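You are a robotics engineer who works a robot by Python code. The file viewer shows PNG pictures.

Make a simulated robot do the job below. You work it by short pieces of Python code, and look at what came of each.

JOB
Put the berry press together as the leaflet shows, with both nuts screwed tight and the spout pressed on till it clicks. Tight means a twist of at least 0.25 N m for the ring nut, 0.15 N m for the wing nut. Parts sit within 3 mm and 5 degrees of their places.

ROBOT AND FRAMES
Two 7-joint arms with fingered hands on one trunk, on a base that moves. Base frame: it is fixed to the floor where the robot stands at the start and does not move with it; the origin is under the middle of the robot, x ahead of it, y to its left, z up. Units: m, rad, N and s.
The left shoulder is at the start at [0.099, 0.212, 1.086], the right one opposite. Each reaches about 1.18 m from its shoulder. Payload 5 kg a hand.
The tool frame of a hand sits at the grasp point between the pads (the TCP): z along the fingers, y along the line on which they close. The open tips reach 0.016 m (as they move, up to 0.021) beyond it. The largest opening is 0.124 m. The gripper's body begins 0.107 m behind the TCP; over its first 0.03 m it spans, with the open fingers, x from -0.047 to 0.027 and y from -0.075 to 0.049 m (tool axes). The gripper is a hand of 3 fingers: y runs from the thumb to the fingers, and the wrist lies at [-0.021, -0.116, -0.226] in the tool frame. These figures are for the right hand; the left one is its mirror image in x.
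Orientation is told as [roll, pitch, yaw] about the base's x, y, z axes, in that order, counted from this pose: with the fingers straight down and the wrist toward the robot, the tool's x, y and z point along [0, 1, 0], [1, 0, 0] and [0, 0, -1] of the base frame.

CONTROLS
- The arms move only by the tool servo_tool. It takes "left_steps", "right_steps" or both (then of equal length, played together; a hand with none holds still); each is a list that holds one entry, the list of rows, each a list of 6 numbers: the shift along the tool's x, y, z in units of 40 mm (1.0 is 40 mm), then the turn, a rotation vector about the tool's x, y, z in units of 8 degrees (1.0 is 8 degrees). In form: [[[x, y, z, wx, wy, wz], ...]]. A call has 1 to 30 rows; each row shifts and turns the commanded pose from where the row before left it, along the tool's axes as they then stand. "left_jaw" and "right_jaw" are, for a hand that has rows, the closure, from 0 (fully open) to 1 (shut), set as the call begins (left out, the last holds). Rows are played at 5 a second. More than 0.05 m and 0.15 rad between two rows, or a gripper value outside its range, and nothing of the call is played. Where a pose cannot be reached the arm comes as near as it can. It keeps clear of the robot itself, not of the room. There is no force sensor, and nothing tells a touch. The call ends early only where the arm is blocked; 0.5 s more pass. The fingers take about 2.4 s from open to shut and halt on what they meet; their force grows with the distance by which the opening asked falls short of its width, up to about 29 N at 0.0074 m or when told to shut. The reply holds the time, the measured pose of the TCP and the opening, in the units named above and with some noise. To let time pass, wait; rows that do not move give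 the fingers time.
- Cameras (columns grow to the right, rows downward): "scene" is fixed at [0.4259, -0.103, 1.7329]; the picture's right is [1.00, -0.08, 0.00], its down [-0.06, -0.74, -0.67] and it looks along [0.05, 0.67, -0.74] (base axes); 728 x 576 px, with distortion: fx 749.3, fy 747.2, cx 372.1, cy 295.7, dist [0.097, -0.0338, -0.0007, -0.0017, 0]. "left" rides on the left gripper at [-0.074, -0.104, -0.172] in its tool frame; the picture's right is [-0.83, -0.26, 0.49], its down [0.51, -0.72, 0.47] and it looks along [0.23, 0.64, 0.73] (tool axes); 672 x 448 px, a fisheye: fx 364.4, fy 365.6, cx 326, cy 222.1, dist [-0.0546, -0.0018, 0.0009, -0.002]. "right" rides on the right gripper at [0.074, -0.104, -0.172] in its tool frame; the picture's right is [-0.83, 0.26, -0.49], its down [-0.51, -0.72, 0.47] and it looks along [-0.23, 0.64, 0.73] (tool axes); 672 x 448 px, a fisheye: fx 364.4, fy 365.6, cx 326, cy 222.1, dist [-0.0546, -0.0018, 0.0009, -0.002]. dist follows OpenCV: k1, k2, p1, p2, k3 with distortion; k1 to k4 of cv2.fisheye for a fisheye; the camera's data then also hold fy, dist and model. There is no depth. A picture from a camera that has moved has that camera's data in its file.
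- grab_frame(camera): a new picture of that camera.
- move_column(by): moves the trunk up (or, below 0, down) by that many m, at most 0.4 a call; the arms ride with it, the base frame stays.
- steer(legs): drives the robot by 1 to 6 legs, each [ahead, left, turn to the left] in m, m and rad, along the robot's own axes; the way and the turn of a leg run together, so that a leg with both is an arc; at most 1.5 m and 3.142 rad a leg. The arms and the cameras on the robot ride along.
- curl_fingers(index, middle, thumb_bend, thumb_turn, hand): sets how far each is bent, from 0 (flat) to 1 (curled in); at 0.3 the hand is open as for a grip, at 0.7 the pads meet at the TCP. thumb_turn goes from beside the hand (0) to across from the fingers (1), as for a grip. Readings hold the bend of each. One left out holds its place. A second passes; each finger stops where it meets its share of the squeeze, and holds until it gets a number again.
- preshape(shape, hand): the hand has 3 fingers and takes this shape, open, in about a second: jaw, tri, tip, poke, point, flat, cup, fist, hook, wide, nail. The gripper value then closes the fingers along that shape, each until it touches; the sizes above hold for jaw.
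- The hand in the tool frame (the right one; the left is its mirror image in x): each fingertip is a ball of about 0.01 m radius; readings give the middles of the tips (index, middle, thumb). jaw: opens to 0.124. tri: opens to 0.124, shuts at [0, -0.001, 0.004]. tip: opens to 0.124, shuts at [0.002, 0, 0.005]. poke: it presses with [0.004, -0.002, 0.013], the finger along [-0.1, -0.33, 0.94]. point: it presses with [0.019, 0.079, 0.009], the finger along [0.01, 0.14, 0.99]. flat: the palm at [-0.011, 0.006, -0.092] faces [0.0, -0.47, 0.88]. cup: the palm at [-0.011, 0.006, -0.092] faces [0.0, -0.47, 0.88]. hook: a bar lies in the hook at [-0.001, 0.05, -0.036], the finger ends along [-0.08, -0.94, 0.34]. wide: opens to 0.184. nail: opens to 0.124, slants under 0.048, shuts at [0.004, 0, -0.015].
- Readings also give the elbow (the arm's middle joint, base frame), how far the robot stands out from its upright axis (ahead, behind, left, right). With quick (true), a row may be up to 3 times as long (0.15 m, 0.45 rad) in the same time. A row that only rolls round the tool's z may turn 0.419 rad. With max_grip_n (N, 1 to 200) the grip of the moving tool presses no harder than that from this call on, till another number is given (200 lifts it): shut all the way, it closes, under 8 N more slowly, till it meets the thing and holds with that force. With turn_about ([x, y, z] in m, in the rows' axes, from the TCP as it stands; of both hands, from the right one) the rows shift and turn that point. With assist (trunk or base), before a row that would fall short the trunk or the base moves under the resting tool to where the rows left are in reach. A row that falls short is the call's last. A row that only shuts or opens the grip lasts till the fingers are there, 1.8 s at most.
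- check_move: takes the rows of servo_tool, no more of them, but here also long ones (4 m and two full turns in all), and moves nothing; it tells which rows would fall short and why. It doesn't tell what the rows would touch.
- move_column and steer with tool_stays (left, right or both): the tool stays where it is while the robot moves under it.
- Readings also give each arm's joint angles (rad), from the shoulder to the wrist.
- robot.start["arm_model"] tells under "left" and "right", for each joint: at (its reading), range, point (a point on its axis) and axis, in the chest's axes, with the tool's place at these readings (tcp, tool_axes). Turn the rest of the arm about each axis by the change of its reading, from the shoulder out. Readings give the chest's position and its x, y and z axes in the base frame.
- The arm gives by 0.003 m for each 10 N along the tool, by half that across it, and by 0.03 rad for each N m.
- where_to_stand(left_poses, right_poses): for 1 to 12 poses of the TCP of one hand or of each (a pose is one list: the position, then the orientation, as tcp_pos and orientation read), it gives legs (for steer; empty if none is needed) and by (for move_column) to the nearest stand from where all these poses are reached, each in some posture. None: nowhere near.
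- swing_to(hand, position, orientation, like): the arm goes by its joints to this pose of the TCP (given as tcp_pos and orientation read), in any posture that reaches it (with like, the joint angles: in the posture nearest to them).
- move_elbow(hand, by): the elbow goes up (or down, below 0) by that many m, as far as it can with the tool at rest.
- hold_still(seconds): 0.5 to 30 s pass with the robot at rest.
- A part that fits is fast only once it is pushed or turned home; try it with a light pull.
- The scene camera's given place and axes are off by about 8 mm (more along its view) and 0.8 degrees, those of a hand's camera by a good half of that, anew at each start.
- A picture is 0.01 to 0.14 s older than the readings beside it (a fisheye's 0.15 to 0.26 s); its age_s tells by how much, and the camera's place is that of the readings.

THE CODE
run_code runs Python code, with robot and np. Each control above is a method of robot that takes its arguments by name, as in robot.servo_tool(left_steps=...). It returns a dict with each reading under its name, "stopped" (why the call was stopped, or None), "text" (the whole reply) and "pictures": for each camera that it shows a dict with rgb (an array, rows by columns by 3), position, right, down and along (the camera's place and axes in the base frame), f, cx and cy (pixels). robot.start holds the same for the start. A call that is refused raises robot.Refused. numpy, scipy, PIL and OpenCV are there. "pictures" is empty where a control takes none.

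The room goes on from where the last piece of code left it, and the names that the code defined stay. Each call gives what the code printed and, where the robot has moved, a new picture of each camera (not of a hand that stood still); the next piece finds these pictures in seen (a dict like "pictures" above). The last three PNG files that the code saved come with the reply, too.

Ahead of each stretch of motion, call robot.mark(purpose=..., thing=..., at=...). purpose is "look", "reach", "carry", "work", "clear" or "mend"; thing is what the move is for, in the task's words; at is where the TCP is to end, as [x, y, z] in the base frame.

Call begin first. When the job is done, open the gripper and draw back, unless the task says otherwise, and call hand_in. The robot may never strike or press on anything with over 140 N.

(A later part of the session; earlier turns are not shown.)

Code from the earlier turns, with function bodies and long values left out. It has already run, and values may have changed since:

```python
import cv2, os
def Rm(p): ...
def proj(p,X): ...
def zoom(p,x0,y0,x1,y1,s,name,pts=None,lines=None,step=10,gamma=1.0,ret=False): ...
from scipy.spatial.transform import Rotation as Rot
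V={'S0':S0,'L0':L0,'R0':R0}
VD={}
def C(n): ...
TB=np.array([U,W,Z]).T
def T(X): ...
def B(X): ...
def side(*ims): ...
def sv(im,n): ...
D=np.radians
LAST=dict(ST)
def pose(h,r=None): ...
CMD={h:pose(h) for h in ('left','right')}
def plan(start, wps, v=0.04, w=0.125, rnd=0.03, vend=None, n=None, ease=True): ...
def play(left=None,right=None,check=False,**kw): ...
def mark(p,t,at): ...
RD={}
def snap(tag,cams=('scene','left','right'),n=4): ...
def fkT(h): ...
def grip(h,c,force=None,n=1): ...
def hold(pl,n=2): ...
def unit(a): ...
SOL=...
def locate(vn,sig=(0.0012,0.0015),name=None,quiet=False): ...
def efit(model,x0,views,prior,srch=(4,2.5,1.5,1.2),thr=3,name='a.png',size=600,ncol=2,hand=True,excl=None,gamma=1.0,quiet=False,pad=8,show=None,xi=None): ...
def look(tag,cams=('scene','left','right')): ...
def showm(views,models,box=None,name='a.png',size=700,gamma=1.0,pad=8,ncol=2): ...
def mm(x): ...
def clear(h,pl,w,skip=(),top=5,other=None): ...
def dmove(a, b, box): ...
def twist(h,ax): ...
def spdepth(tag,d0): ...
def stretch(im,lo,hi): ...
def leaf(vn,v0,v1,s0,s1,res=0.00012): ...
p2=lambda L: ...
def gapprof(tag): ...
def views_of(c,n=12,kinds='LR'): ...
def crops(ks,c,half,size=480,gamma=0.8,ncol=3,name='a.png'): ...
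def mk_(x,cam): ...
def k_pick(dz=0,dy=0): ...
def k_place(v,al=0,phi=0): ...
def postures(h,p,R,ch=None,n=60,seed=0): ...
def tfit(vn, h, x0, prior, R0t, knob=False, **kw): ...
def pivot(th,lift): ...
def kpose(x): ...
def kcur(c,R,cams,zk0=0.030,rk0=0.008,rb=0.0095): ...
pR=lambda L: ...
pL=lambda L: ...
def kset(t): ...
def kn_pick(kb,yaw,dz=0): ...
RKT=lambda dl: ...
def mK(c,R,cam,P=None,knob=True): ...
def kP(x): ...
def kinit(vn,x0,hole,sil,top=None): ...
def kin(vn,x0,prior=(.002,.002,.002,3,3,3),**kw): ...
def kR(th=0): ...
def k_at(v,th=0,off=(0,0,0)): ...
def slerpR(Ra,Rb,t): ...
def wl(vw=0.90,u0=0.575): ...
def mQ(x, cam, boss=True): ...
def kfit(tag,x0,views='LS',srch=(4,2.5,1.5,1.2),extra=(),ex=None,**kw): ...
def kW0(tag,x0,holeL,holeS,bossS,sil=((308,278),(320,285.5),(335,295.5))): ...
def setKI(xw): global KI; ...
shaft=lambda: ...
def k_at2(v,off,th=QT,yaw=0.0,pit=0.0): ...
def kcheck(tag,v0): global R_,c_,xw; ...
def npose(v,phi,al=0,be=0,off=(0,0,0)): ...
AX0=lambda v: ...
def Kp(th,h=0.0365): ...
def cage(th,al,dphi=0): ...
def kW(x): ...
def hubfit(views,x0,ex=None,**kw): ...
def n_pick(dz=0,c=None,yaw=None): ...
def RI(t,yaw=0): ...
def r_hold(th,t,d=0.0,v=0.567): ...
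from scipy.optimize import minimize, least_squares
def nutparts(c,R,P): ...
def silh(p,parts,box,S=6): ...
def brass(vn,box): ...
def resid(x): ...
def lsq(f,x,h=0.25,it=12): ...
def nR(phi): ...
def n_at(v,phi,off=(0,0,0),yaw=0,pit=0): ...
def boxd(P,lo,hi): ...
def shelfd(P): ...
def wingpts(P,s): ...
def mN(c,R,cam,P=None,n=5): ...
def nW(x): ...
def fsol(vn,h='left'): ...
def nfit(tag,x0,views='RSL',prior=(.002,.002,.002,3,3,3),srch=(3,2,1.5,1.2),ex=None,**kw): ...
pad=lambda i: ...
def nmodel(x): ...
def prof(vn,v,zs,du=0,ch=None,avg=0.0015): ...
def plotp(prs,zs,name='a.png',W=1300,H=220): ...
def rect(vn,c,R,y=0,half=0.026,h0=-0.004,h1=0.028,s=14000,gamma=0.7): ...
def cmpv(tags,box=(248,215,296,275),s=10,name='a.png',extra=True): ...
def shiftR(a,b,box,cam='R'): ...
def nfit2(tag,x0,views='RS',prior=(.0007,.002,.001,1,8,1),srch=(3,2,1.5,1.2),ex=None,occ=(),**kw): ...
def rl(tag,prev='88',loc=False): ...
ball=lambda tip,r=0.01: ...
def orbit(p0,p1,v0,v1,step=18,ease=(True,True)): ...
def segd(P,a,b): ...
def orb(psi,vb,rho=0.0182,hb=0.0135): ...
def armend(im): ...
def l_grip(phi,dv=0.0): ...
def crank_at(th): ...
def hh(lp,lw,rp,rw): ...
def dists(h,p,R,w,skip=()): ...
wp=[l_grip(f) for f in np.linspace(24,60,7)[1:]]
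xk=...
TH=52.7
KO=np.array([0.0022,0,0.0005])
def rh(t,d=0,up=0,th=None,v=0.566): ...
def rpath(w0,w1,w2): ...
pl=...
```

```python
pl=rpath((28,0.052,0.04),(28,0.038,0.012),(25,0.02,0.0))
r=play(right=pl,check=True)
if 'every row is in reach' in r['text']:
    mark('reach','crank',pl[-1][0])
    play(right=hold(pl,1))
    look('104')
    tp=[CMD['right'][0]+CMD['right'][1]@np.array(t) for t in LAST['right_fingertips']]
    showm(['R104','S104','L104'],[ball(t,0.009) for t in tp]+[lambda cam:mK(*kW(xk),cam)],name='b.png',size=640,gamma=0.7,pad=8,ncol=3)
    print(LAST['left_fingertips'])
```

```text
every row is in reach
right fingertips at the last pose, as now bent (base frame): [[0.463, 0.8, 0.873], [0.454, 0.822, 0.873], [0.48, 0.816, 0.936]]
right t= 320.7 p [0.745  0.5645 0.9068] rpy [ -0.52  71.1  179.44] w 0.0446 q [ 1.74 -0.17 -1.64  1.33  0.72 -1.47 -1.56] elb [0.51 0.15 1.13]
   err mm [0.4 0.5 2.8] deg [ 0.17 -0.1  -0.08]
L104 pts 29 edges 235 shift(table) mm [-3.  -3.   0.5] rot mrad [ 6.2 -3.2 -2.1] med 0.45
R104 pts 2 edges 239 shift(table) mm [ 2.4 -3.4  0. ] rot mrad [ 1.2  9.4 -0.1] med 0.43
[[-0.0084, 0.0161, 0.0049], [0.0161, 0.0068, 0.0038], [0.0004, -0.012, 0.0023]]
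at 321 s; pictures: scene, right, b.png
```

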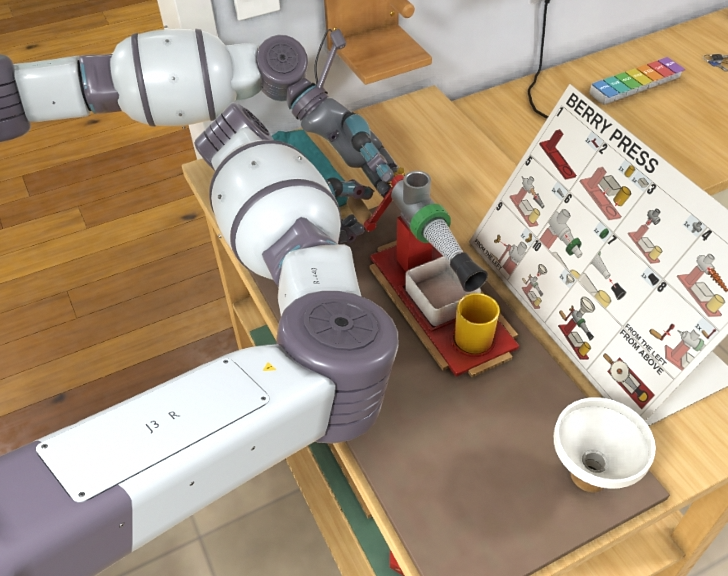

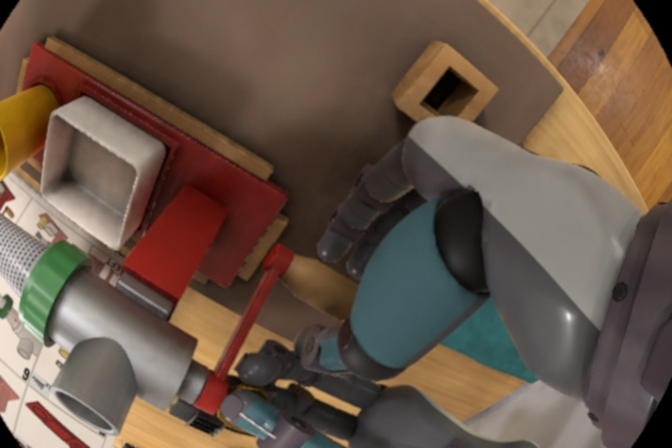

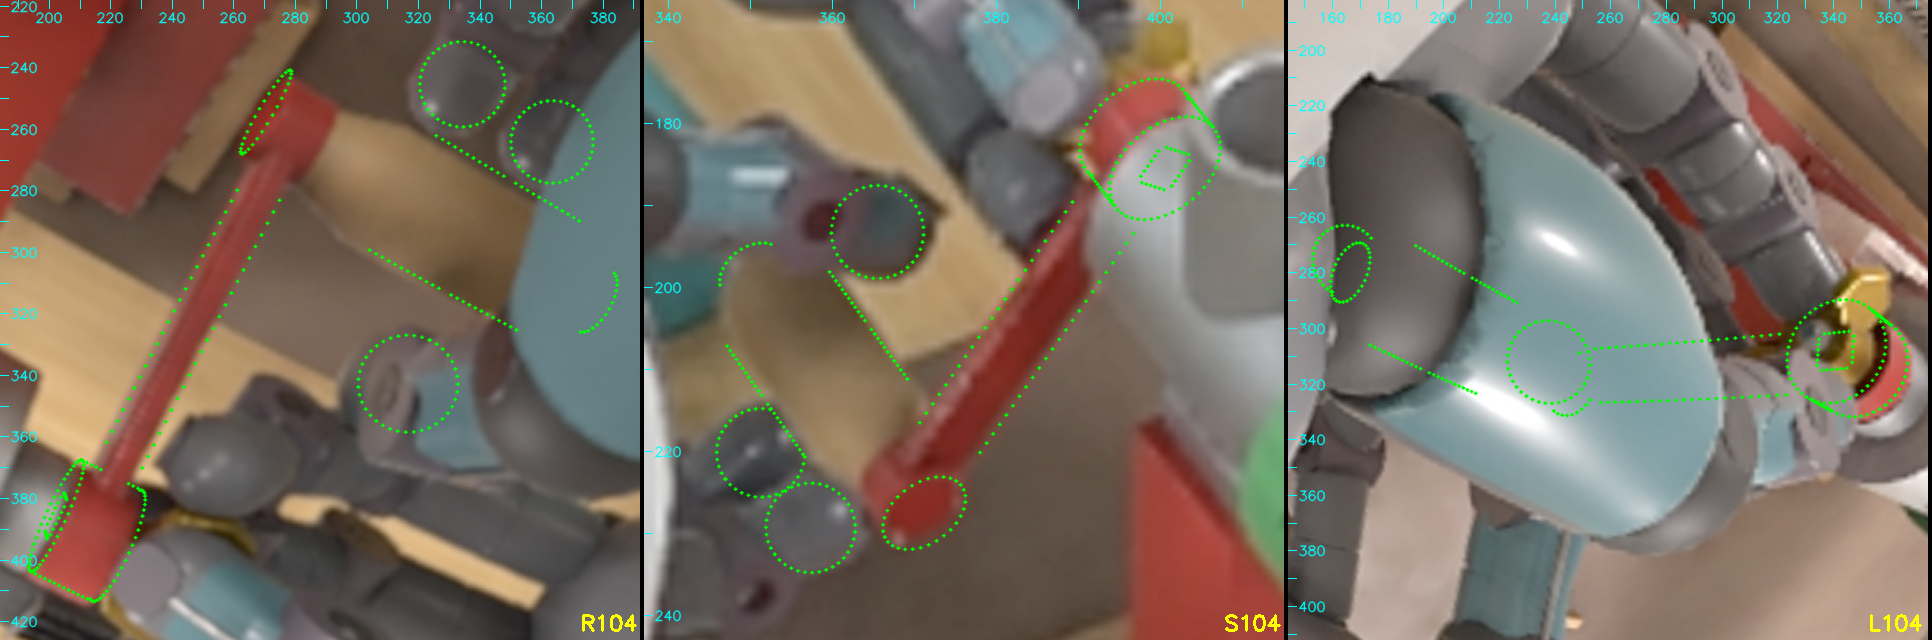

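```python
mark('work','crank',CMD['right'][0])
grip('right',1.0,12)
def reads(n=12):
    out=[]
    for i in range(n):
        r=robot.grab_frame(camera='scene')
        if 'left_orientation' not in r: print(list(r.keys())); return None
        row=[]
        for h in ('left','right'):
            p,R=pose(h,r); row+=list((p-CMD[h][0])*1000)+list(np.degrees(Rot.from_matrix(R@CMD[h][1].T).as_rotvec()))
        out.append(row)
    out=np.array(out); print('L mm',out[:,:3].mean(0).round(1),'deg',out[:,3:6].mean(0).round(2),'| R mm',out[:,6:9].mean(0).round(1),'deg',out[:,9:].mean(0).round(2),'| sd',out.std(0).round(2)[[1,4]]); return out.mean(0)
b0=reads()
look('105')
sv(side(zoom(V['R105'],180,220,400,440,3,0,ret=True,gamma=0.7),zoom(V['S105'],335,160,417,242,8,0,ret=True,gamma=0.8)[:656],zoom(V['L105'],295,268,377,350,8,0,ret=True,gamma=0.7)) if False else zoom(V['L105'],295,268,377,350,8,0,ret=True,gamma=0.7),'b.png')
```

```text
right t= 322.2 p [0.7446 0.5649 0.9051] rpy [ -0.52  70.99 179.44] w 0.0203 q [ 1.74 -0.17 -1.64  1.33  0.72 -1.47 -1.56] elb [0.51 0.14 1.14]
   err mm [0.  0.9 1.1] deg [ 0.17  0.01 -0.08]
   tips [[0.0092, 0.0179, 0.0059], [-0.0162, 0.0186, 0.0053], [-0.0003, -0.0214, 0.0031]] bend [0.64, 0.65, 0.62, 1.0] fk err [ 0.1 -0.6  0.4]
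['stopped', 'text', 'taken', 'pictures']
L105 pts 29 edges 234 shift(table) mm [-2.9 -2.7  0.4] rot mrad [ 6.1 -3.5 -1.1] med 0.52
R105 pts 2 edges 234 shift(table) mm [-0.1 -1.8  0.2] rot mrad [-0.3  1.1 -0.9] med 0.32
at 322 s; pictures: scene, right, b.png
```

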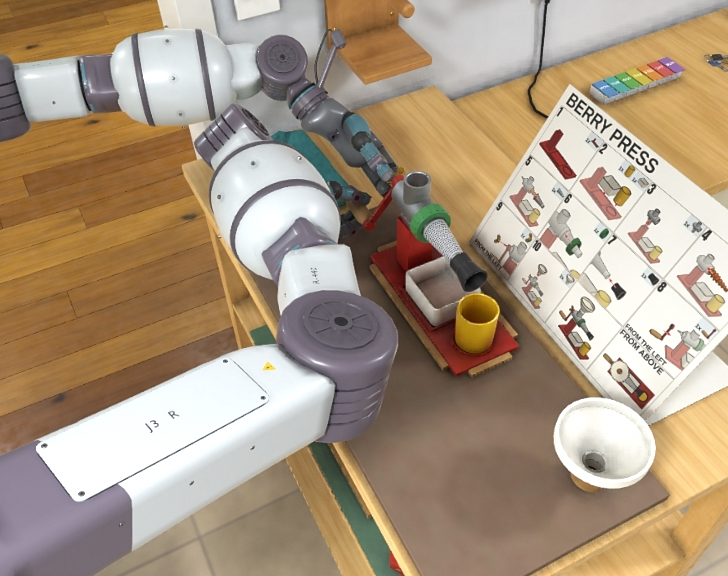

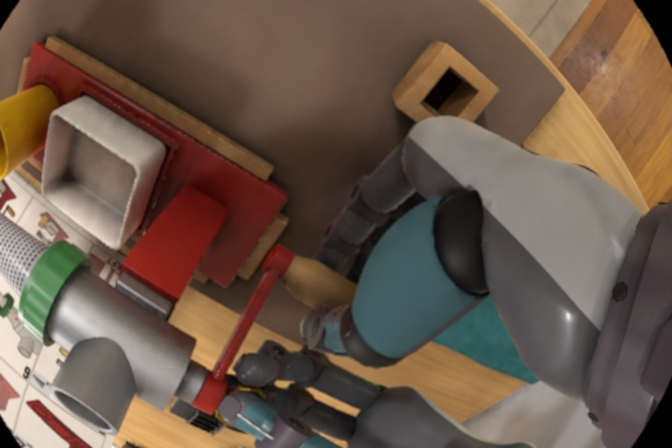

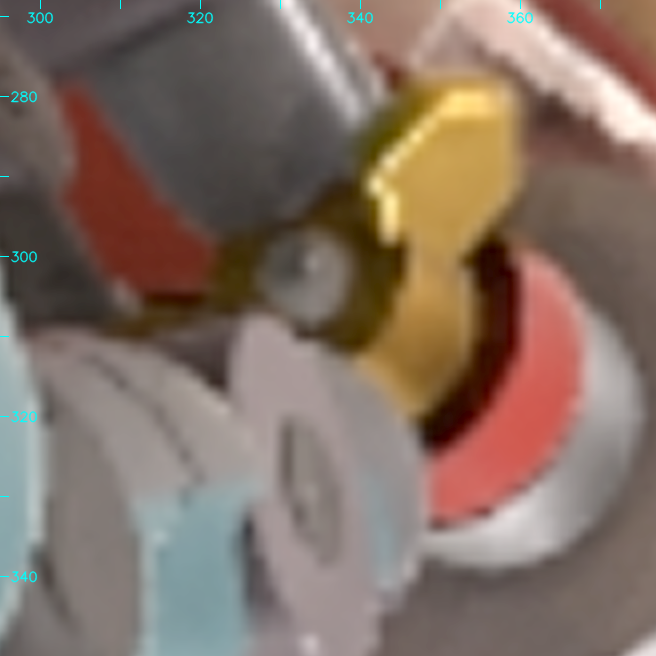

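```python
PHI=60
def tstep(d,tag,force=None):
    global PHI
    wp=[l_grip(f) for f in np.linspace(PHI,PHI-d,4)[1:]]
    pl=plan(CMD['left'],wp,v=0.02,w=D(3.5),rnd=0); PHI-=d
    mark('work','wing nut',pl[-1][0])
    kw={'max_grip_n':force} if force else {}
    play(left=hold(pl,1),**kw)
    fp,fR=fkT('left'); rp,rR=pose('right')
    print('phi',PHI,'twist',twist('left',[0,1,0]).round(2),'fk twist',np.degrees(Rot.from_matrix(fR@CMD['left'][1].T).as_rotvec()).round(2),'tips',LAST['left_fingertips'],'R err',((rp-CMD['right'][0])*1000).round(1),LAST['right_fingertips'])
    snap(tag)
def tshow(tags):
    sv(np.vstack([side(zoom(V['R'+t],180,235,345,448,2.5,0,ret=True,gamma=0.6)[:528],zoom(V['S'+t],352,150,418,216,8,0,ret=True,gamma=0.8),zoom(V['L'+t],303,272,369,338,8,0,ret=True,gamma=0.7)) for t in tags]),'b.png')
fp,fR=fkT('left'); print('before',twist('left',[0,1,0]).round(2),np.degrees(Rot.from_matrix(fR@CMD['left'][1].T).as_rotvec()).round(2))
tstep(12,'106',24); tshow(['105','106'])
```

```text
before -0.01 [-0.09 -0.02  0.2 ]
left t= 323.6 p [0.7908 0.544  0.9683] rpy [-89.61  48.07  -0.02] w 0.0041 q [ 1.15  1.02 -0.78  1.44  2.17 -0.92  1.06] elb [0.26 0.85 1.07]
   err mm [-2.  -0.6 -0.2] deg [0.26 0.07 0.19]
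phi 48 twist 0.07 fk twist [0.23 0.08 0.19] tips [[-0.0082, 0.0155, 0.0049], [0.0148, 0.0039, 0.0027], [-0.0014, -0.0123, 0.0034]] R err [0.7 1.  1.1] [[0.0092, 0.0179, 0.0059], [-0.0155, 0.0187, 0.0046], [0.0006, -0.0217, 0.0029]]
at 324 s; pictures: scene, left, b.png
```

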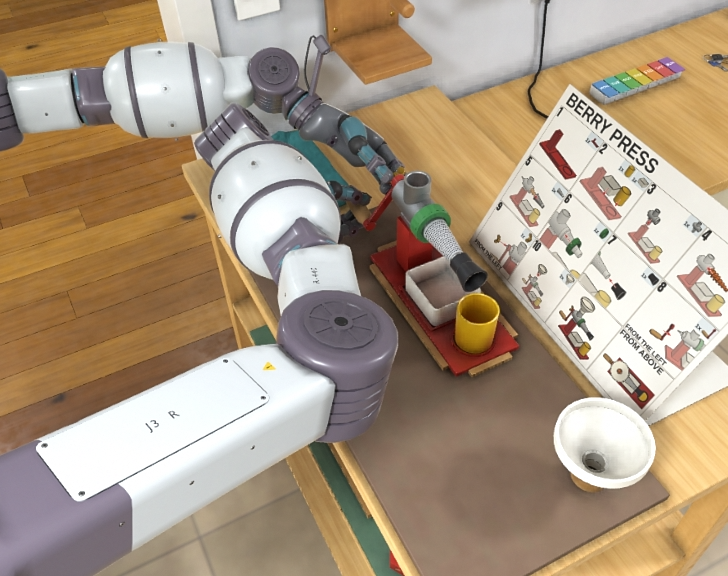

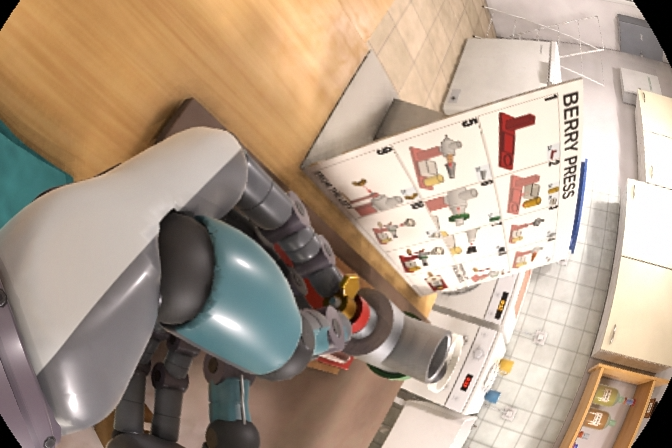

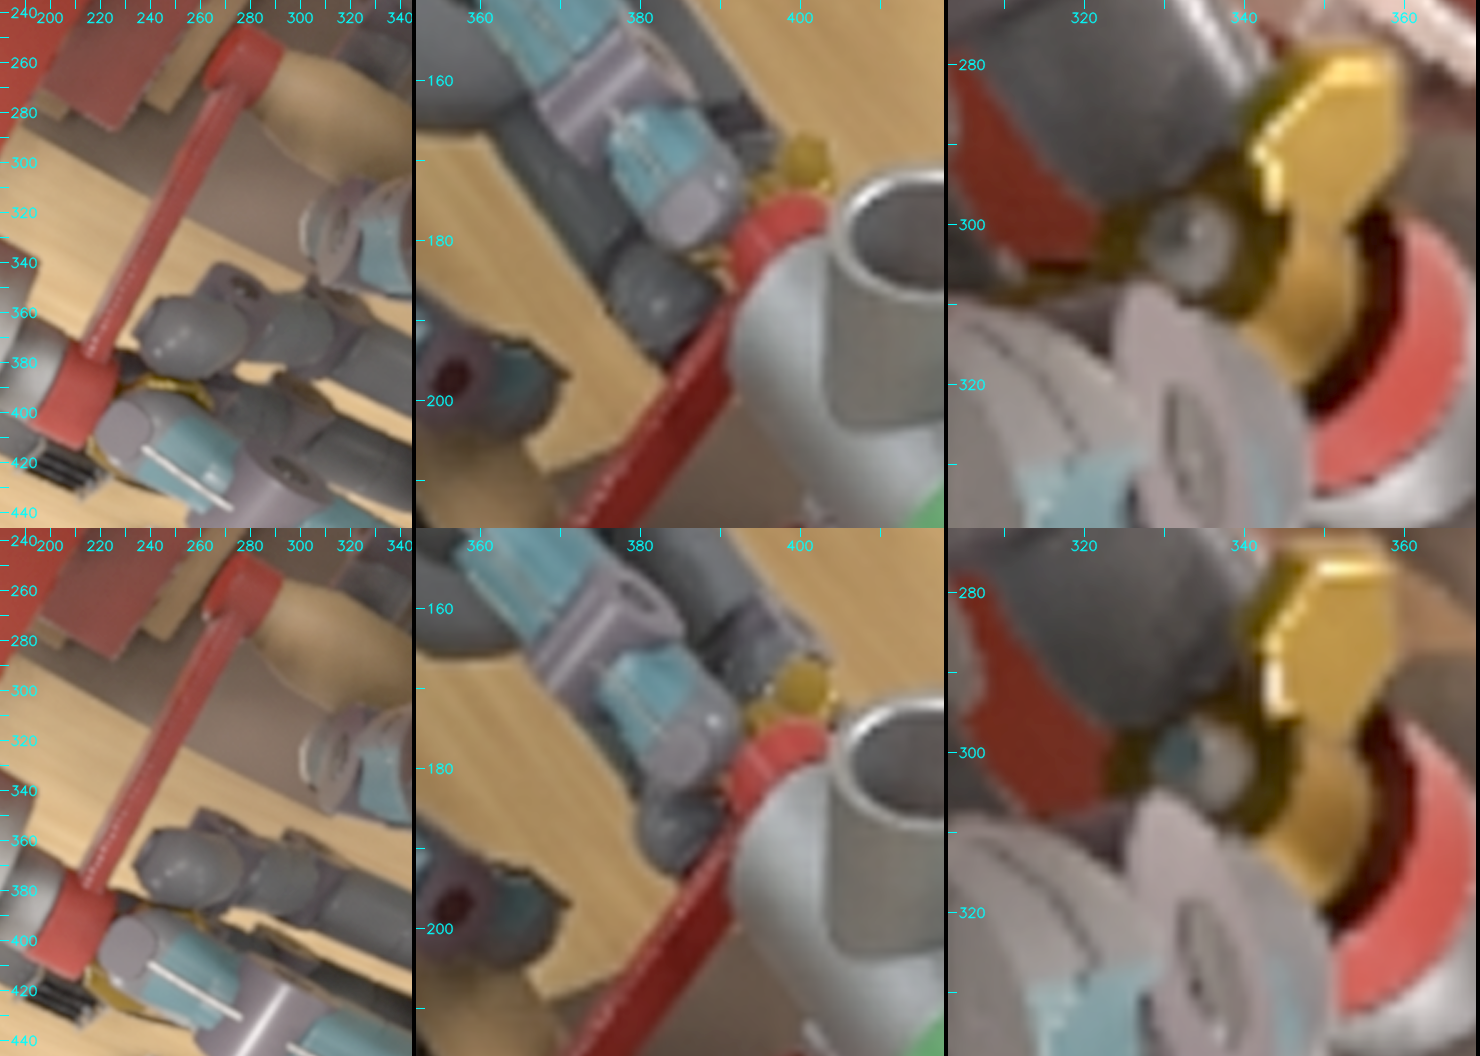

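```python
tstep(12,'107'); tshow(['106','107'])
def nang(tag,f0):
    locate('L'+tag,quiet=True)
    x=efit(lambda x,cam:(lambda cs:(cs[0],cs[1]+fsol('L'+tag)))(mN(*nW(x),cam)),np.r_[0.7968,0.5305,0.9705,0,f0,0],['L'+tag],(.002,.0005,.002,1,10,1),hand=False,size=400,gamma=0.7,name=None,excl={'L'+tag:[(0,0,338,448),(0,308,350,448)]}); return x
for t,f in (('105',76),('106',72),('107',68)): nang(t,f)
```

```text
left t= 324.9 p [0.7936 0.5439 0.9659] rpy [-90.13  36.27  -0.54] w 0.0035 q [ 1.06  1.   -0.7   1.45  2.23 -0.83  0.82] elb [0.25 0.85 1.06]
   err mm [ 0.1 -0.8 -2. ] deg [-0.1   0.27  0.03]
phi 36 twist 0.27 fk twist [-0.11  0.31 -0.01] tips [[-0.0102, 0.0151, 0.0058], [0.015, 0.004, 0.0043], [-0.0004, -0.012, 0.0033]] R err [ 1.7  0.2 -0. ] [[0.0092, 0.0179, 0.0059], [-0.0155, 0.0187, 0.0046], [0.0006, -0.0217, 0.0029]]
efit [ 0.7978  0.5305  0.9718 -0.19   74.2578 -0.178 ] 
  sd [0.0003 0.0005 0.0004 0.8681 1.944  0.8942] n {'L105': 37} med 0.22
efit [ 0.7978  0.5305  0.9712 -0.0177 70.8796 -0.0088] 
  sd [0.0003 0.0005 0.0004 0.8624 1.6816 0.8833] n {'L106': 48} med 0.24
efit [ 0.796   0.5304  0.9725  0.0265 80.84    0.3417] 
  sd [0.0002 0.0005 0.0004 0.9132 2.533  0.9271] n {'L107': 40} med 0.3
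at 325 s; pictures: scene, left, b.png
```

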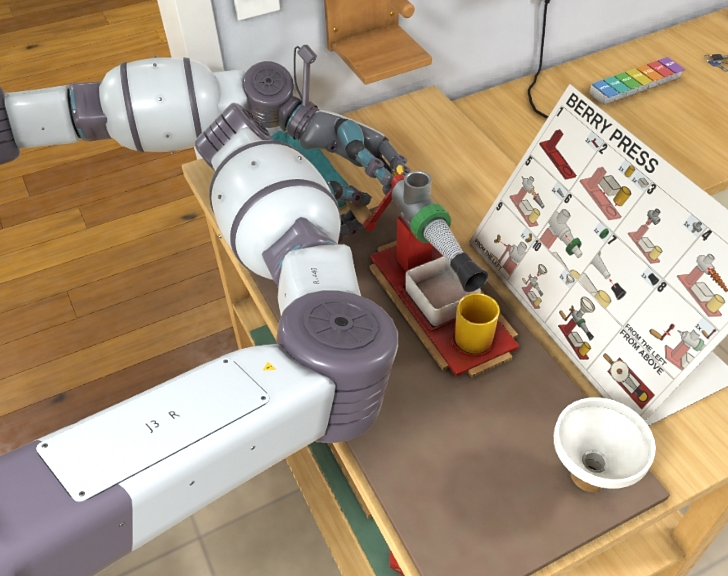

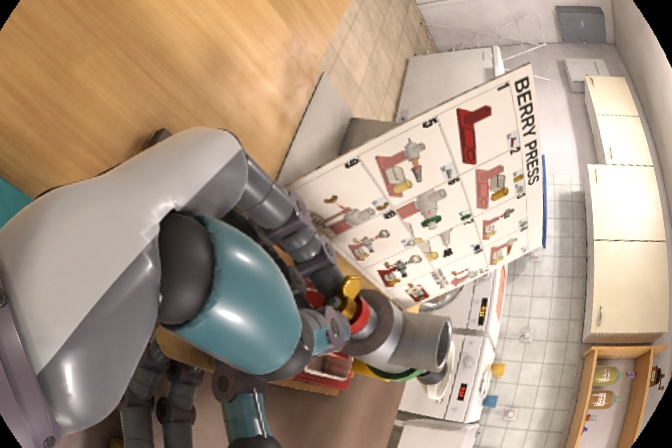

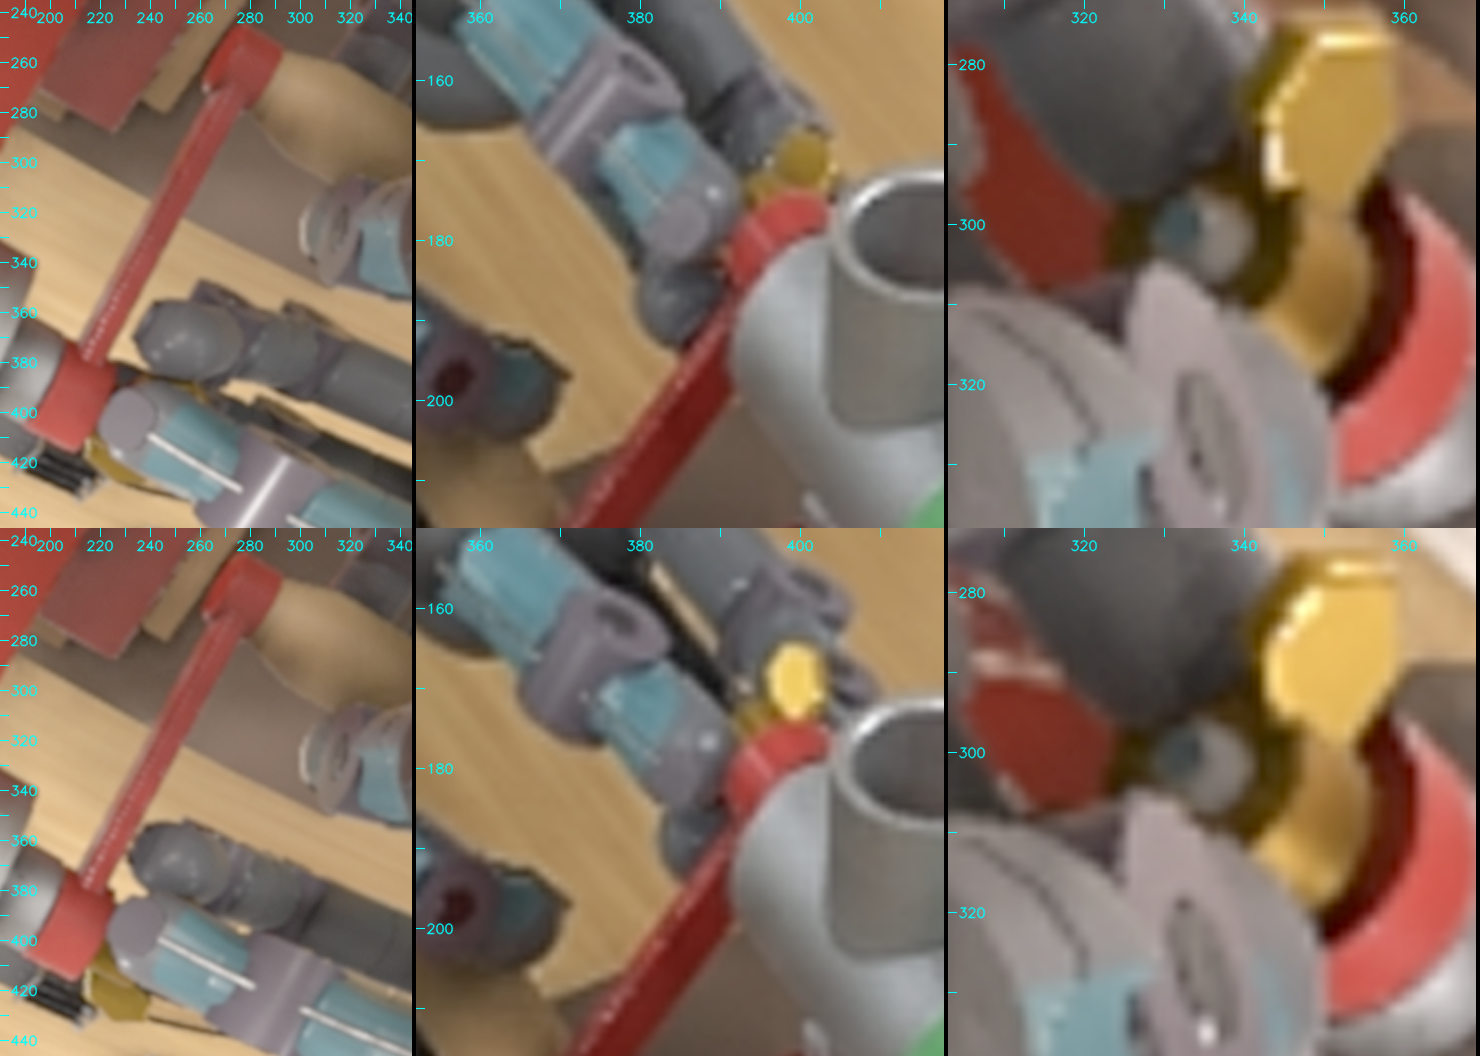

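```python
tstep(10,'108'); tshow(['107','108'])
for a,b in (('105','106'),('106','107'),('107','108')):
    print(a,b,'wing in L',shiftR(a,b,(341,274,361,298),'L'),'stud',shiftR(a,b,(327,294,343,309),'L'),'knob end R',shiftR(a,b,(258,242,296,280)),'hub R',shiftR(a,b,(190,365,222,415)))
```

```text
left t= 326.1 p [0.7929 0.5444 0.965 ] rpy [-89.9   26.53  -0.48] w 0.0035 q [ 0.99  0.96 -0.6   1.44  2.27 -0.79  0.62] elb [0.24 0.84 1.03]
   err mm [-1.2 -0.3 -2.5] deg [ 0.1   0.53 -0.03]
phi 26 twist 0.53 fk twist [0.12 0.5  0.06] tips [[-0.0102, 0.0151, 0.0058], [0.0151, 0.0019, 0.0036], [-0.0004, -0.012, 0.0033]] R err [ 1.8  0.1 -0. ] [[0.0092, 0.0179, 0.0059], [-0.0155, 0.0187, 0.0046], [0.0008, -0.0226, 0.0031]]
105 106 wing in L [ 0.01 -3.39  1.06] stud [ 1.2  -1.27  0.98] knob end R [-0.65  0.43  1.  ] hub R [-1.09  0.79  1.  ]
106 107 wing in L [0.88 0.15 0.73] stud [0.08 0.11 1.01] knob end R [ 0.03 -0.01  0.98] hub R [-0.03  0.02  0.95]
107 108 wing in L [0.27 0.13 1.03] stud [ 0.39 -0.18  0.94] knob end R [-0.49  0.38  0.95] hub R [-0.26 -0.08  0.97]
at 326 s; pictures: scene, left, b.png
```

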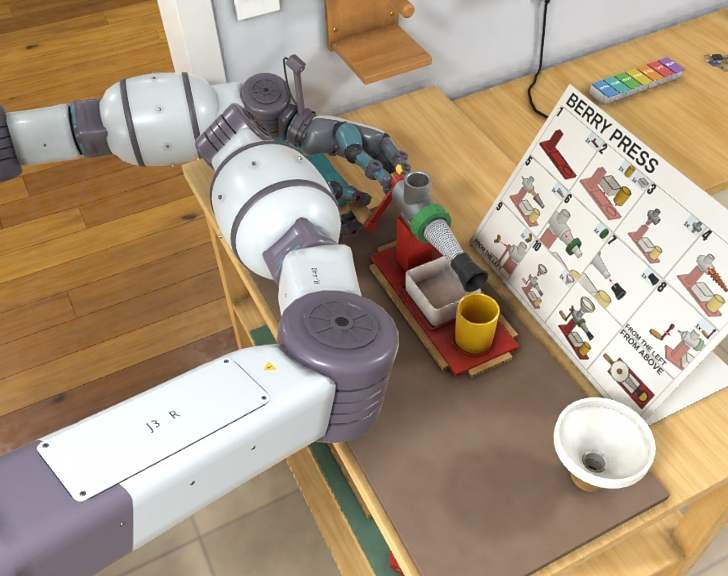

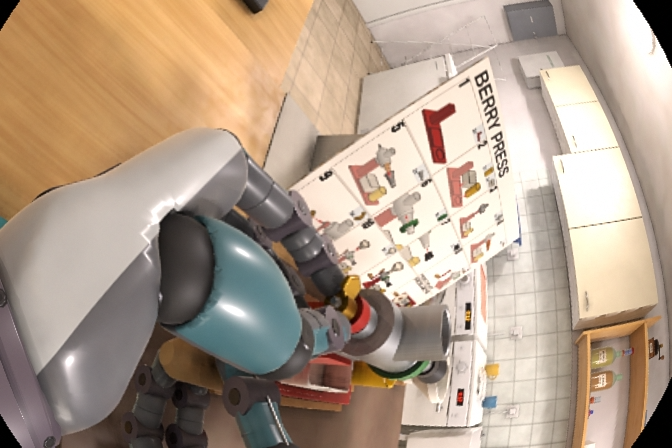

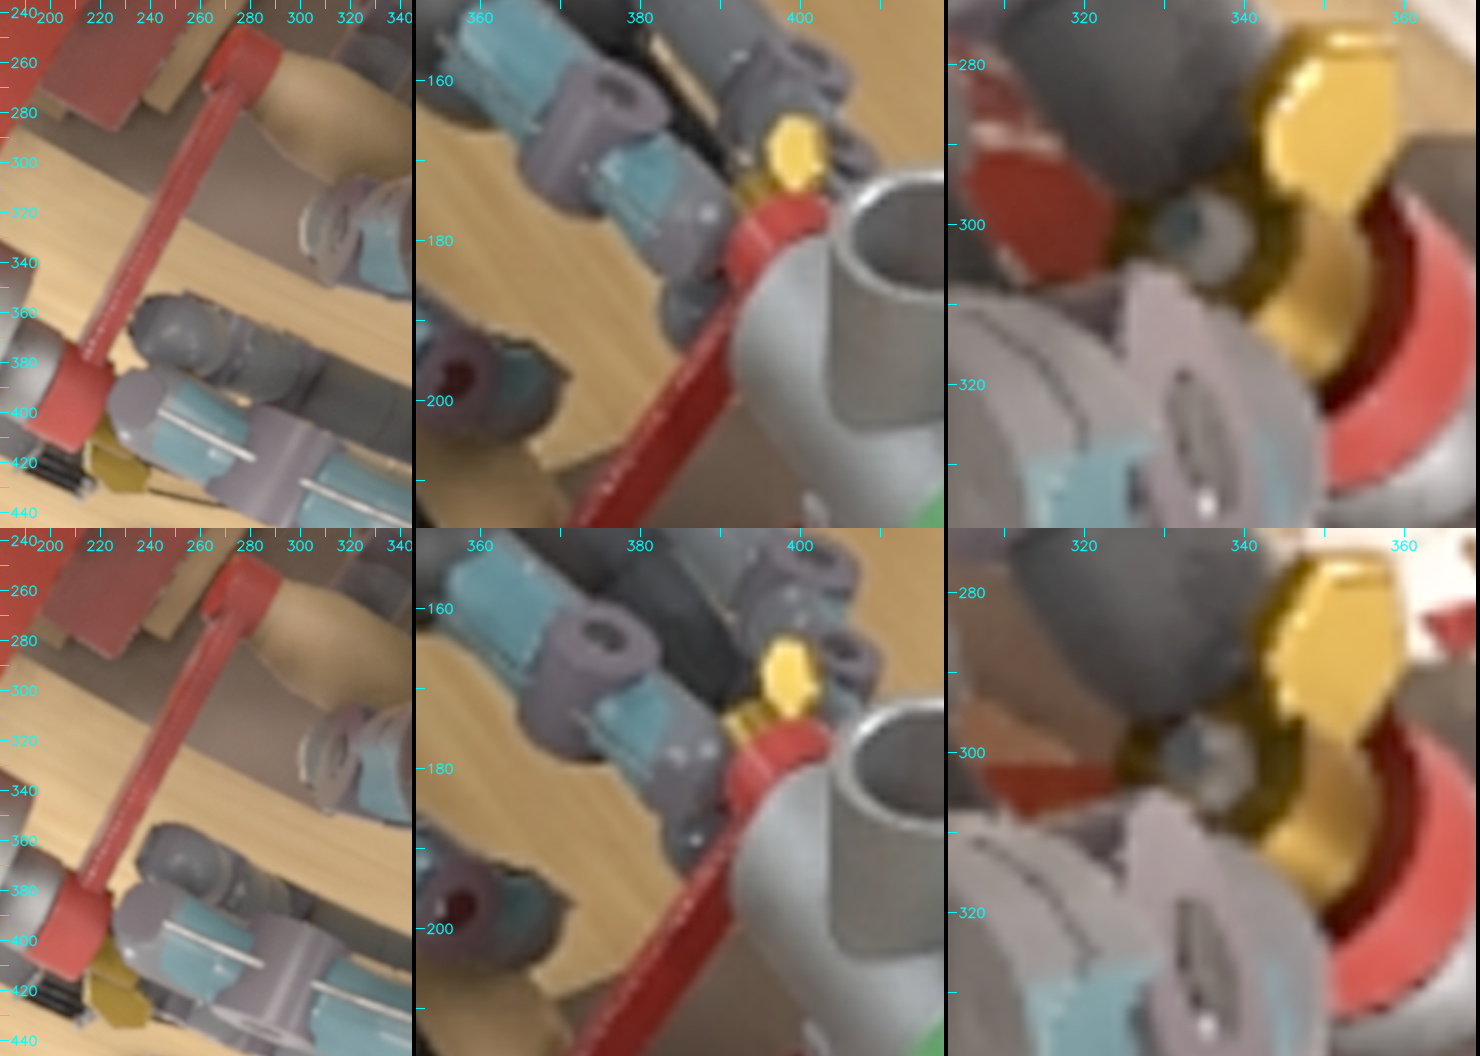

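```python
tstep(5,'109')
mark('clear','crank',CMD['right'][0])
play(right=[CMD['right']]*3,right_jaw=0.63)
fp,fR=fkT('left'); print('unloaded twist',twist('left',[0,1,0]).round(2),np.degrees(Rot.from_matrix(fR@CMD['left'][1].T).as_rotvec()).round(2),LAST['left_fingertips'],LAST['right_gripper_width'])
snap('110'); tshow(['109','110'])
```

```text
left t= 326.8 p [0.7932 0.544  0.9648] rpy [-89.84  21.49  -0.54] w 0.0035 q [ 0.96  0.94 -0.56  1.43  2.3  -0.78  0.5 ] elb [0.24 0.83 1.02]
   err mm [-1.3 -0.6 -2.6] deg [ 0.15  0.48 -0.1 ]
phi 21 twist 0.48 fk twist [0.1  0.54 0.02] tips [[-0.0102, 0.0151, 0.0058], [0.0155, 0.0026, 0.0027], [-0.0018, -0.012, 0.0026]] R err [ 1.9  0.1 -0.1] [[0.0092, 0.0179, 0.0059], [-0.0155, 0.0187, 0.0046], [0.0007, -0.0219, 0.0029]]
right t= 328.6 p [0.7461 0.564  0.9043] rpy [ -0.4   70.99 179.38] w 0.0459 q [ 1.74 -0.17 -1.64  1.33  0.72 -1.47 -1.56] elb [0.51 0.15 1.14]
   err mm [1.5 0.  0.3] deg [ 0.13  0.01 -0.24]
unloaded twist 0.26 [0.05 0.26 0.01] [[-0.0112, 0.0143, 0.0038], [0.0159, 0.0037, 0.004], [0.0005, -0.0117, 0.0029]] 0.0459
at 329 s; pictures: scene, right, left, b.png
```

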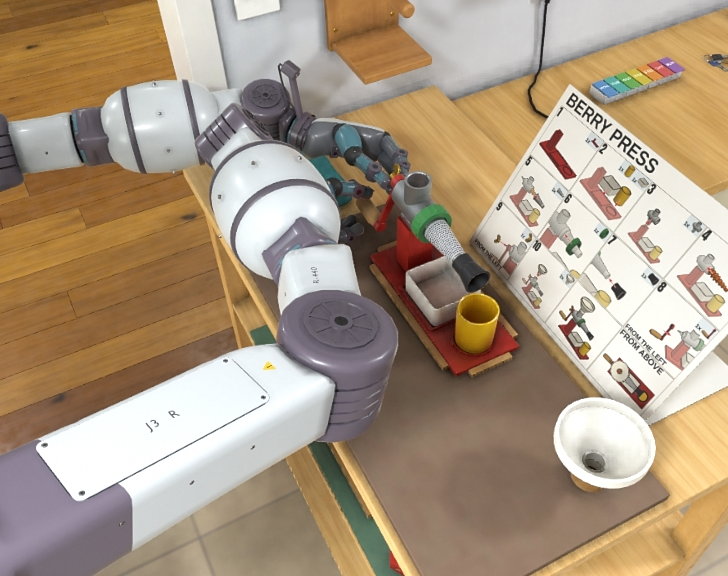

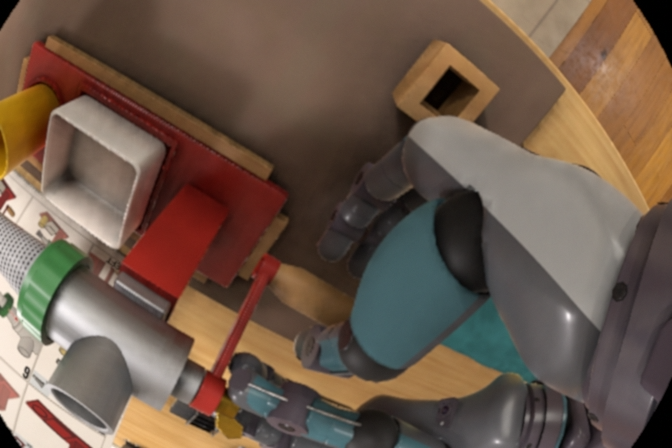

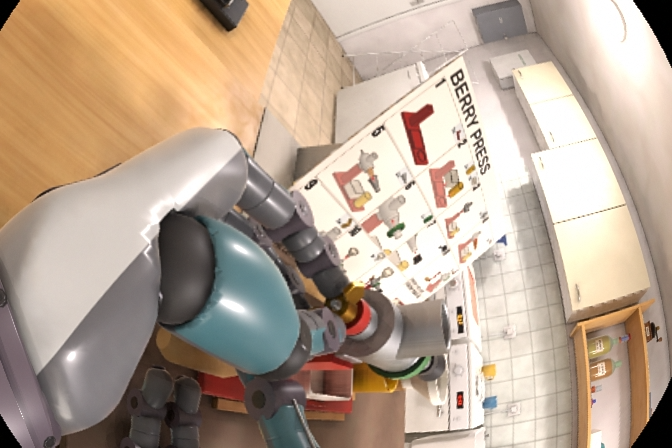

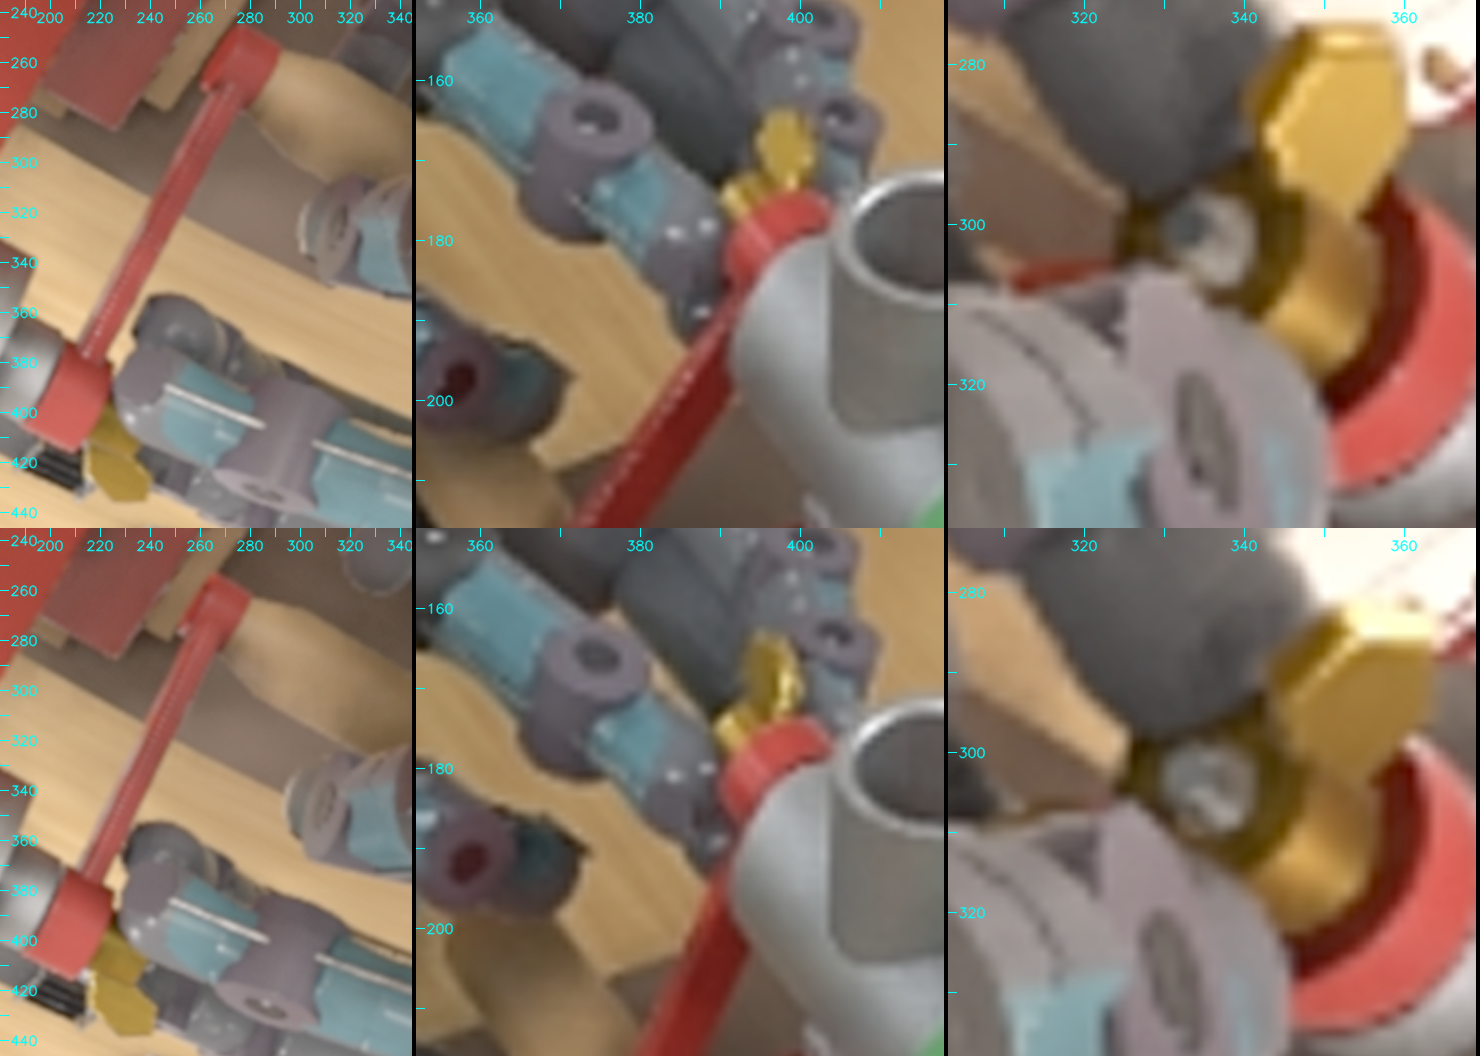

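```python
def camrot(a,b,cam='L',boxes=None):
    p=C(cam+a) if cam+a in VD else V[cam+a]; obs=[]
    for (x,y) in boxes:
        d=dmove(cam+a,cam+b,(x-22,y-22,x+22,y+22))
        A=cv2.cvtColor(V[cam+a]['rgb'],cv2.COLOR_RGB2GRAY).astype(np.float32); Bq=cv2.cvtColor(V[cam+b]['rgb'],cv2.COLOR_RGB2GRAY).astype(np.float32)
        M=np.float32([[1,0,x-22],[0,1,y-22]])
        try: cc,M=cv2.findTransformECC(A[y-22:y+22,x-22:x+22],Bq,M,cv2.MOTION_TRANSLATION,(3,60,1e-5),None,3)
        except Exception: continue
        if cc>0.97: obs.append((x,y,M[0,2]-x+22,M[1,2]-y+22))
    obs=np.array(obs); K=np.array([[p['f'],0,p['cx']],[0,p['fy'],p['cy']],[0,0,1]])
    def rays(uv): q=cv2.fisheye.undistortPoints(uv.reshape(-1,1,2).astype(float),K,np.array(p['dist'],float)).reshape(-1,2); q=np.c_[q,np.ones(len(q))]; return q/np.linalg.norm(q,axis=1)[:,None]
    ra,rb=rays(obs[:,:2]),rays(obs[:,:2]+obs[:,2:])
    s=least_squares(lambda w:((Rot.from_rotvec(w).apply(rb)-ra)*364).ravel(),np.zeros(3),loss='soft_l1',f_scale=0.1)
    w=TB.T@(Rm(p).T@s.x); print(a,b,len(obs),'patches; rotation (table axes, deg)',np.degrees(w).round(3),'rms px',np.sqrt(np.mean(s.fun**2)).round(2)); return np.degrees(w)
FAR=[(500,25),(545,35),(520,70),(560,90),(600,150),(540,160),(575,300),(600,345),(605,375),(510,335),(495,370),(500,405),(460,320),(462,385),(400,80),(350,100),(420,45),(630,330),(560,400),(625,30)]
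camrot('109','110',boxes=FAR)
print(RD['L109']['left_joint angles'],RD['L110']['left_joint angles'],RD['L109']['left_orientation'],RD['L110']['left_orientation'])
FR=[(445,90),(120,160),(20,130),(50,290),(90,390),(560,140),(600,40),(190,230),(260,170),(30,60)]
camrot('109','110','R',FR)
```

```text
109 110 13 patches; rotation (table axes, deg) [-0.146 -1.777 -0.041] rms px 0.22
[0.956, 0.937, -0.562, 1.433, 2.304, -0.777, 0.499] [0.955, 0.934, -0.56, 1.431, 2.306, -0.777, 0.492] [-1.568, 0.375, 0.392] [-1.571, 0.371, 0.392]
109 110 8 patches; rotation (table axes, deg) [-0.028  0.042 -0.021] rms px 0.35
at 329 s; pictures: none, as the robot has not moved
```

```python
def cam6(a,b,P,cam='R',ref=None,hw=14,quiet=False):
    # P: list of (x,y,plane z or ('leaf')) ; displacement of the hand from picture b (unloaded) to a (loaded), at the TCP, table axes
    p=C(ref or cam+b); A=cv2.cvtColor(V[cam+b]['rgb'],cv2.COLOR_RGB2GRAY).astype(np.float32); Bq=cv2.cvtColor(V[cam+a]['rgb'],cv2.COLOR_RGB2GRAY).astype(np.float32)
    K=np.array([[p['f'],0,p['cx']],[0,p['fy'],p['cy']],[0,0,1]]); c=T(p['position']); X=[];d=[];W=[]
    for x,y,z in P:
        M=np.float32([[1,0,x-hw],[0,1,y-hw]]); pa=A[y-hw:y+hw,x-hw:x+hw]
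        try: cc,M=cv2.findTransformECC(pa,Bq,M,cv2.MOTION_TRANSLATION,(3,80,1e-6),None,3)
        except Exception: continue
        if cc<0.97: continue
        q=cv2.fisheye.undistortPoints(np.array([[[x,y]]],float),K,np.array(p['dist'],float)).ravel(); r=TB.T@(Rm(p).T@unit(np.r_[q,1]))
        if z=='leaf': n=np.array([-0.866,0,0.5]); t=(np.array([0.915,0,0.831])-c)@n/(r@n)
        elif isinstance(z,tuple): t=z[0]
        else: t=(z-c[2])/r[2]
        g=cv2.GaussianBlur(pa,(0,0),1); gx,gy=np.gradient(g)[::-1]; H=np.array([[(gx*gx).sum(),(gx*gy).sum()],[(gx*gy).sum(),(gy*gy).sum()]]); w,U=np.linalg.eigh(H)
        X.append(c+t*r); d.append((M[0,2]-x+hw,M[1,2]-y+hw)); W.append((U/np.sqrt(0.03**2+3/np.maximum(w,1e-3)*1.0)).T)
    X=np.array(X); d=np.array(d); tcp=CMD['right' if cam=='R' else 'left'][0]; u0=proj(p,B(X))
    def f(z):
        Y=Rot.from_rotvec(-z[3:]/1000).apply(X-tcp-z[:3]/1000)+tcp; e=proj(p,B(Y))-u0-d
        return np.concatenate([w@k for w,k in zip(W,e)])
    s=least_squares(f,np.zeros(6),loss='soft_l1',f_scale=1.5); sd=np.sqrt(np.diag(np.linalg.pinv(s.jac.T@s.jac)))*max(1,np.median(np.abs(s.fun))*1.5)
    if not quiet: print(cam,a,'vs',b,len(X),'patches: mm',s.x[:3].round(2),'+-',sd[:3].round(2),'deg',np.degrees(s.x[3:]/1000).round(3),'+-',np.degrees(sd[3:]/1000).round(3))
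    return s.x
PR=[(437,45,0.87),(395,98,0.87),(495,88,0.86),(450,70,0.87),(428,103,0.87),(472,92,0.87),(560,92,0.835),(528,135,0.835),(490,18,0.835),(520,42,0.835),(570,80,0.831),(610,135,0.831),(570,25,0),(600,30,0),(585,55,0),(620,70,0),(640,120,0),(625,100,0),(650,160,0),(545,18,0),
    (50,42,0.845),(268,168,0.845),(285,215,0.845),(230,285,0.85),(85,100,0.885),(160,145,0.885),(118,245,0.885),(45,195,0.885),(18,195,'leaf'),(16,350,'leaf'),(30,385,'leaf'),(40,410,'leaf'),(70,432,'leaf'),(18,410,'leaf'),(455,350,0.84),(525,372,0.84)]
locate('R110')
for t in ('104','105','106','107','108','109'):
    z=cam6(t,'110',PR); Rr=CMD['right'][1]; dt=Rr.T@z[:3]; F=Rr@(dt/[0.15,0.15,0.3]); M=z[3:]/1000/0.03
    arm=CMD['right'][0]-AX0(0.564); print('    force on hand',F.round(1),'moment',M.round(2),'torque about -v',-(np.cross(arm,F)+M)[1].round(3))
```

```text
R110 pts 2 edges 224 shift(table) mm [ 0.   1.8 -1. ] rot mrad [  6.3 -12.    0.2] med 0.41
R 104 vs 110 34 patches: mm [-0.2  -0.44  0.69] +- [0.05 0.04 0.06] deg [ 0.231  0.419 -0.006] +- [0.017 0.021 0.013]
    force on hand [-0.  -3.   4.2] moment [ 0.13  0.24 -0.  ] torque about -v -0.46
R 105 vs 110 34 patches: mm [-0.45 -0.12  0.31] +- [0.03 0.02 0.04] deg [-0.016  0.03  -0.012] +- [0.01  0.011 0.007]
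    force on hand [-1.4 -0.8  1.5] moment [-0.01  0.02 -0.01] torque about -v -0.185
R 106 vs 110 34 patches: mm [-0.24  0.27 -0.14] +- [0.02 0.03 0.04] deg [0.065 0.096 0.03 ] +- [0.012 0.014 0.008]
    force on hand [-1.   1.8 -1.1] moment [0.04 0.06 0.02] torque about -v -0.067
R 107 vs 110 34 patches: mm [-0.12  0.23 -0.23] +- [0.02 0.03 0.04] deg [0.056 0.061 0.028] +- [0.013 0.015 0.01 ]
    force on hand [-0.7  1.5 -1.6] moment [0.03 0.04 0.02] torque about -v -0.0
R 108 vs 110 35 patches: mm [ 0.28  0.23 -0.42] +- [0.04 0.04 0.05] deg [0.026 0.023 0.065] +- [0.013 0.016 0.01 ]
    force on hand [ 0.6  1.5 -2.4] moment [0.02 0.01 0.04] torque about -v 0.148
R 109 vs 110 35 patches: mm [ 0.27  0.22 -0.06] +- [0.04 0.05 0.06] deg [ 0.033 -0.029  0.086] +- [0.015 0.018 0.014]
    force on hand [ 0.9  1.5 -0.1] moment [ 0.02 -0.02  0.05] torque about -v 0.086
at 329 s; pictures: none, as the robot has not moved
```

```python
def kfit(tag,th,views='RS',name='a.png'):
    return efit(lambda x,cam:(lambda cs:(cs[0],cs[1]+[SOL['hous'],SOL['neck'],SOL['col']]))(mK(*kW(x),cam)),np.r_[0.7968,0.5172,0.9705,0,-th,0],[k+tag for k in views],[.0015,.002,.0015,1.5,6,1.5],hand=True,size=500,ncol=3,gamma=0.7,srch=(5,3,2,1.5,1.2),name=name,excl={'R'+tag:[(335,190,672,448),(290,318,672,448),(222,350,672,448)]})
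xk=kfit('110',63)
dth=-xk[4]-53.0; print('turn back',dth)
wp=[l_grip(f) for f in np.linspace(PHI,PHI+dth,4)[1:]]; PHI+=dth
pl=plan(CMD['left'],wp,v=0.02,w=D(4),rnd=0)
mark('work','crank',pl[-1][0])
play(left=hold(pl,3)); look('111'); xk=kfit('111',53,name='b.png'); print(PHI,LAST['left_fingertips'])
```

```text
Traceback (most recent call last):
  File "code234", line 3, in <module>
    xk=kfit('110',63)
  File "code234", line 2, in kfit
    return efit(lambda x,cam:(lambda cs:(cs[0],cs[1]+[SOL['hous'],SOL['neck'],SOL['col']]))(mK(*kW(x),cam)),np.r_[0.7968,0.5172,0.9705,0,-th,0],[k+tag for k in views],[.0015,.002,.0015,1.5,6,1.5],hand=True,size=500,ncol=3,gamma=0.7,srch=(5,3,2,1.5,1.2),name=name,excl={'R'+tag:[(335,190,672,448),(290,318,672,448),(222,350,672,448)]})
  File "code37", line 36, in efit
    s=least_squares(f,(x-x0)[fr]/prior[fr],max_nfev=15); x=mk(s.x)
  File "code37", line 33, in f
    ok,E,n,w,_=data[v]; P=np.vstack(model(y,cams[v])[0])[ok]
                          ~~~~~~~~~~~~~~~~~~~~~~~~~~~~~~^^^^
IndexError: boolean index did not match indexed array along axis 0; size of axis is 280 but size of corresponding boolean axis is 304
at 329 s; pictures: none, as the robot has not moved
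```

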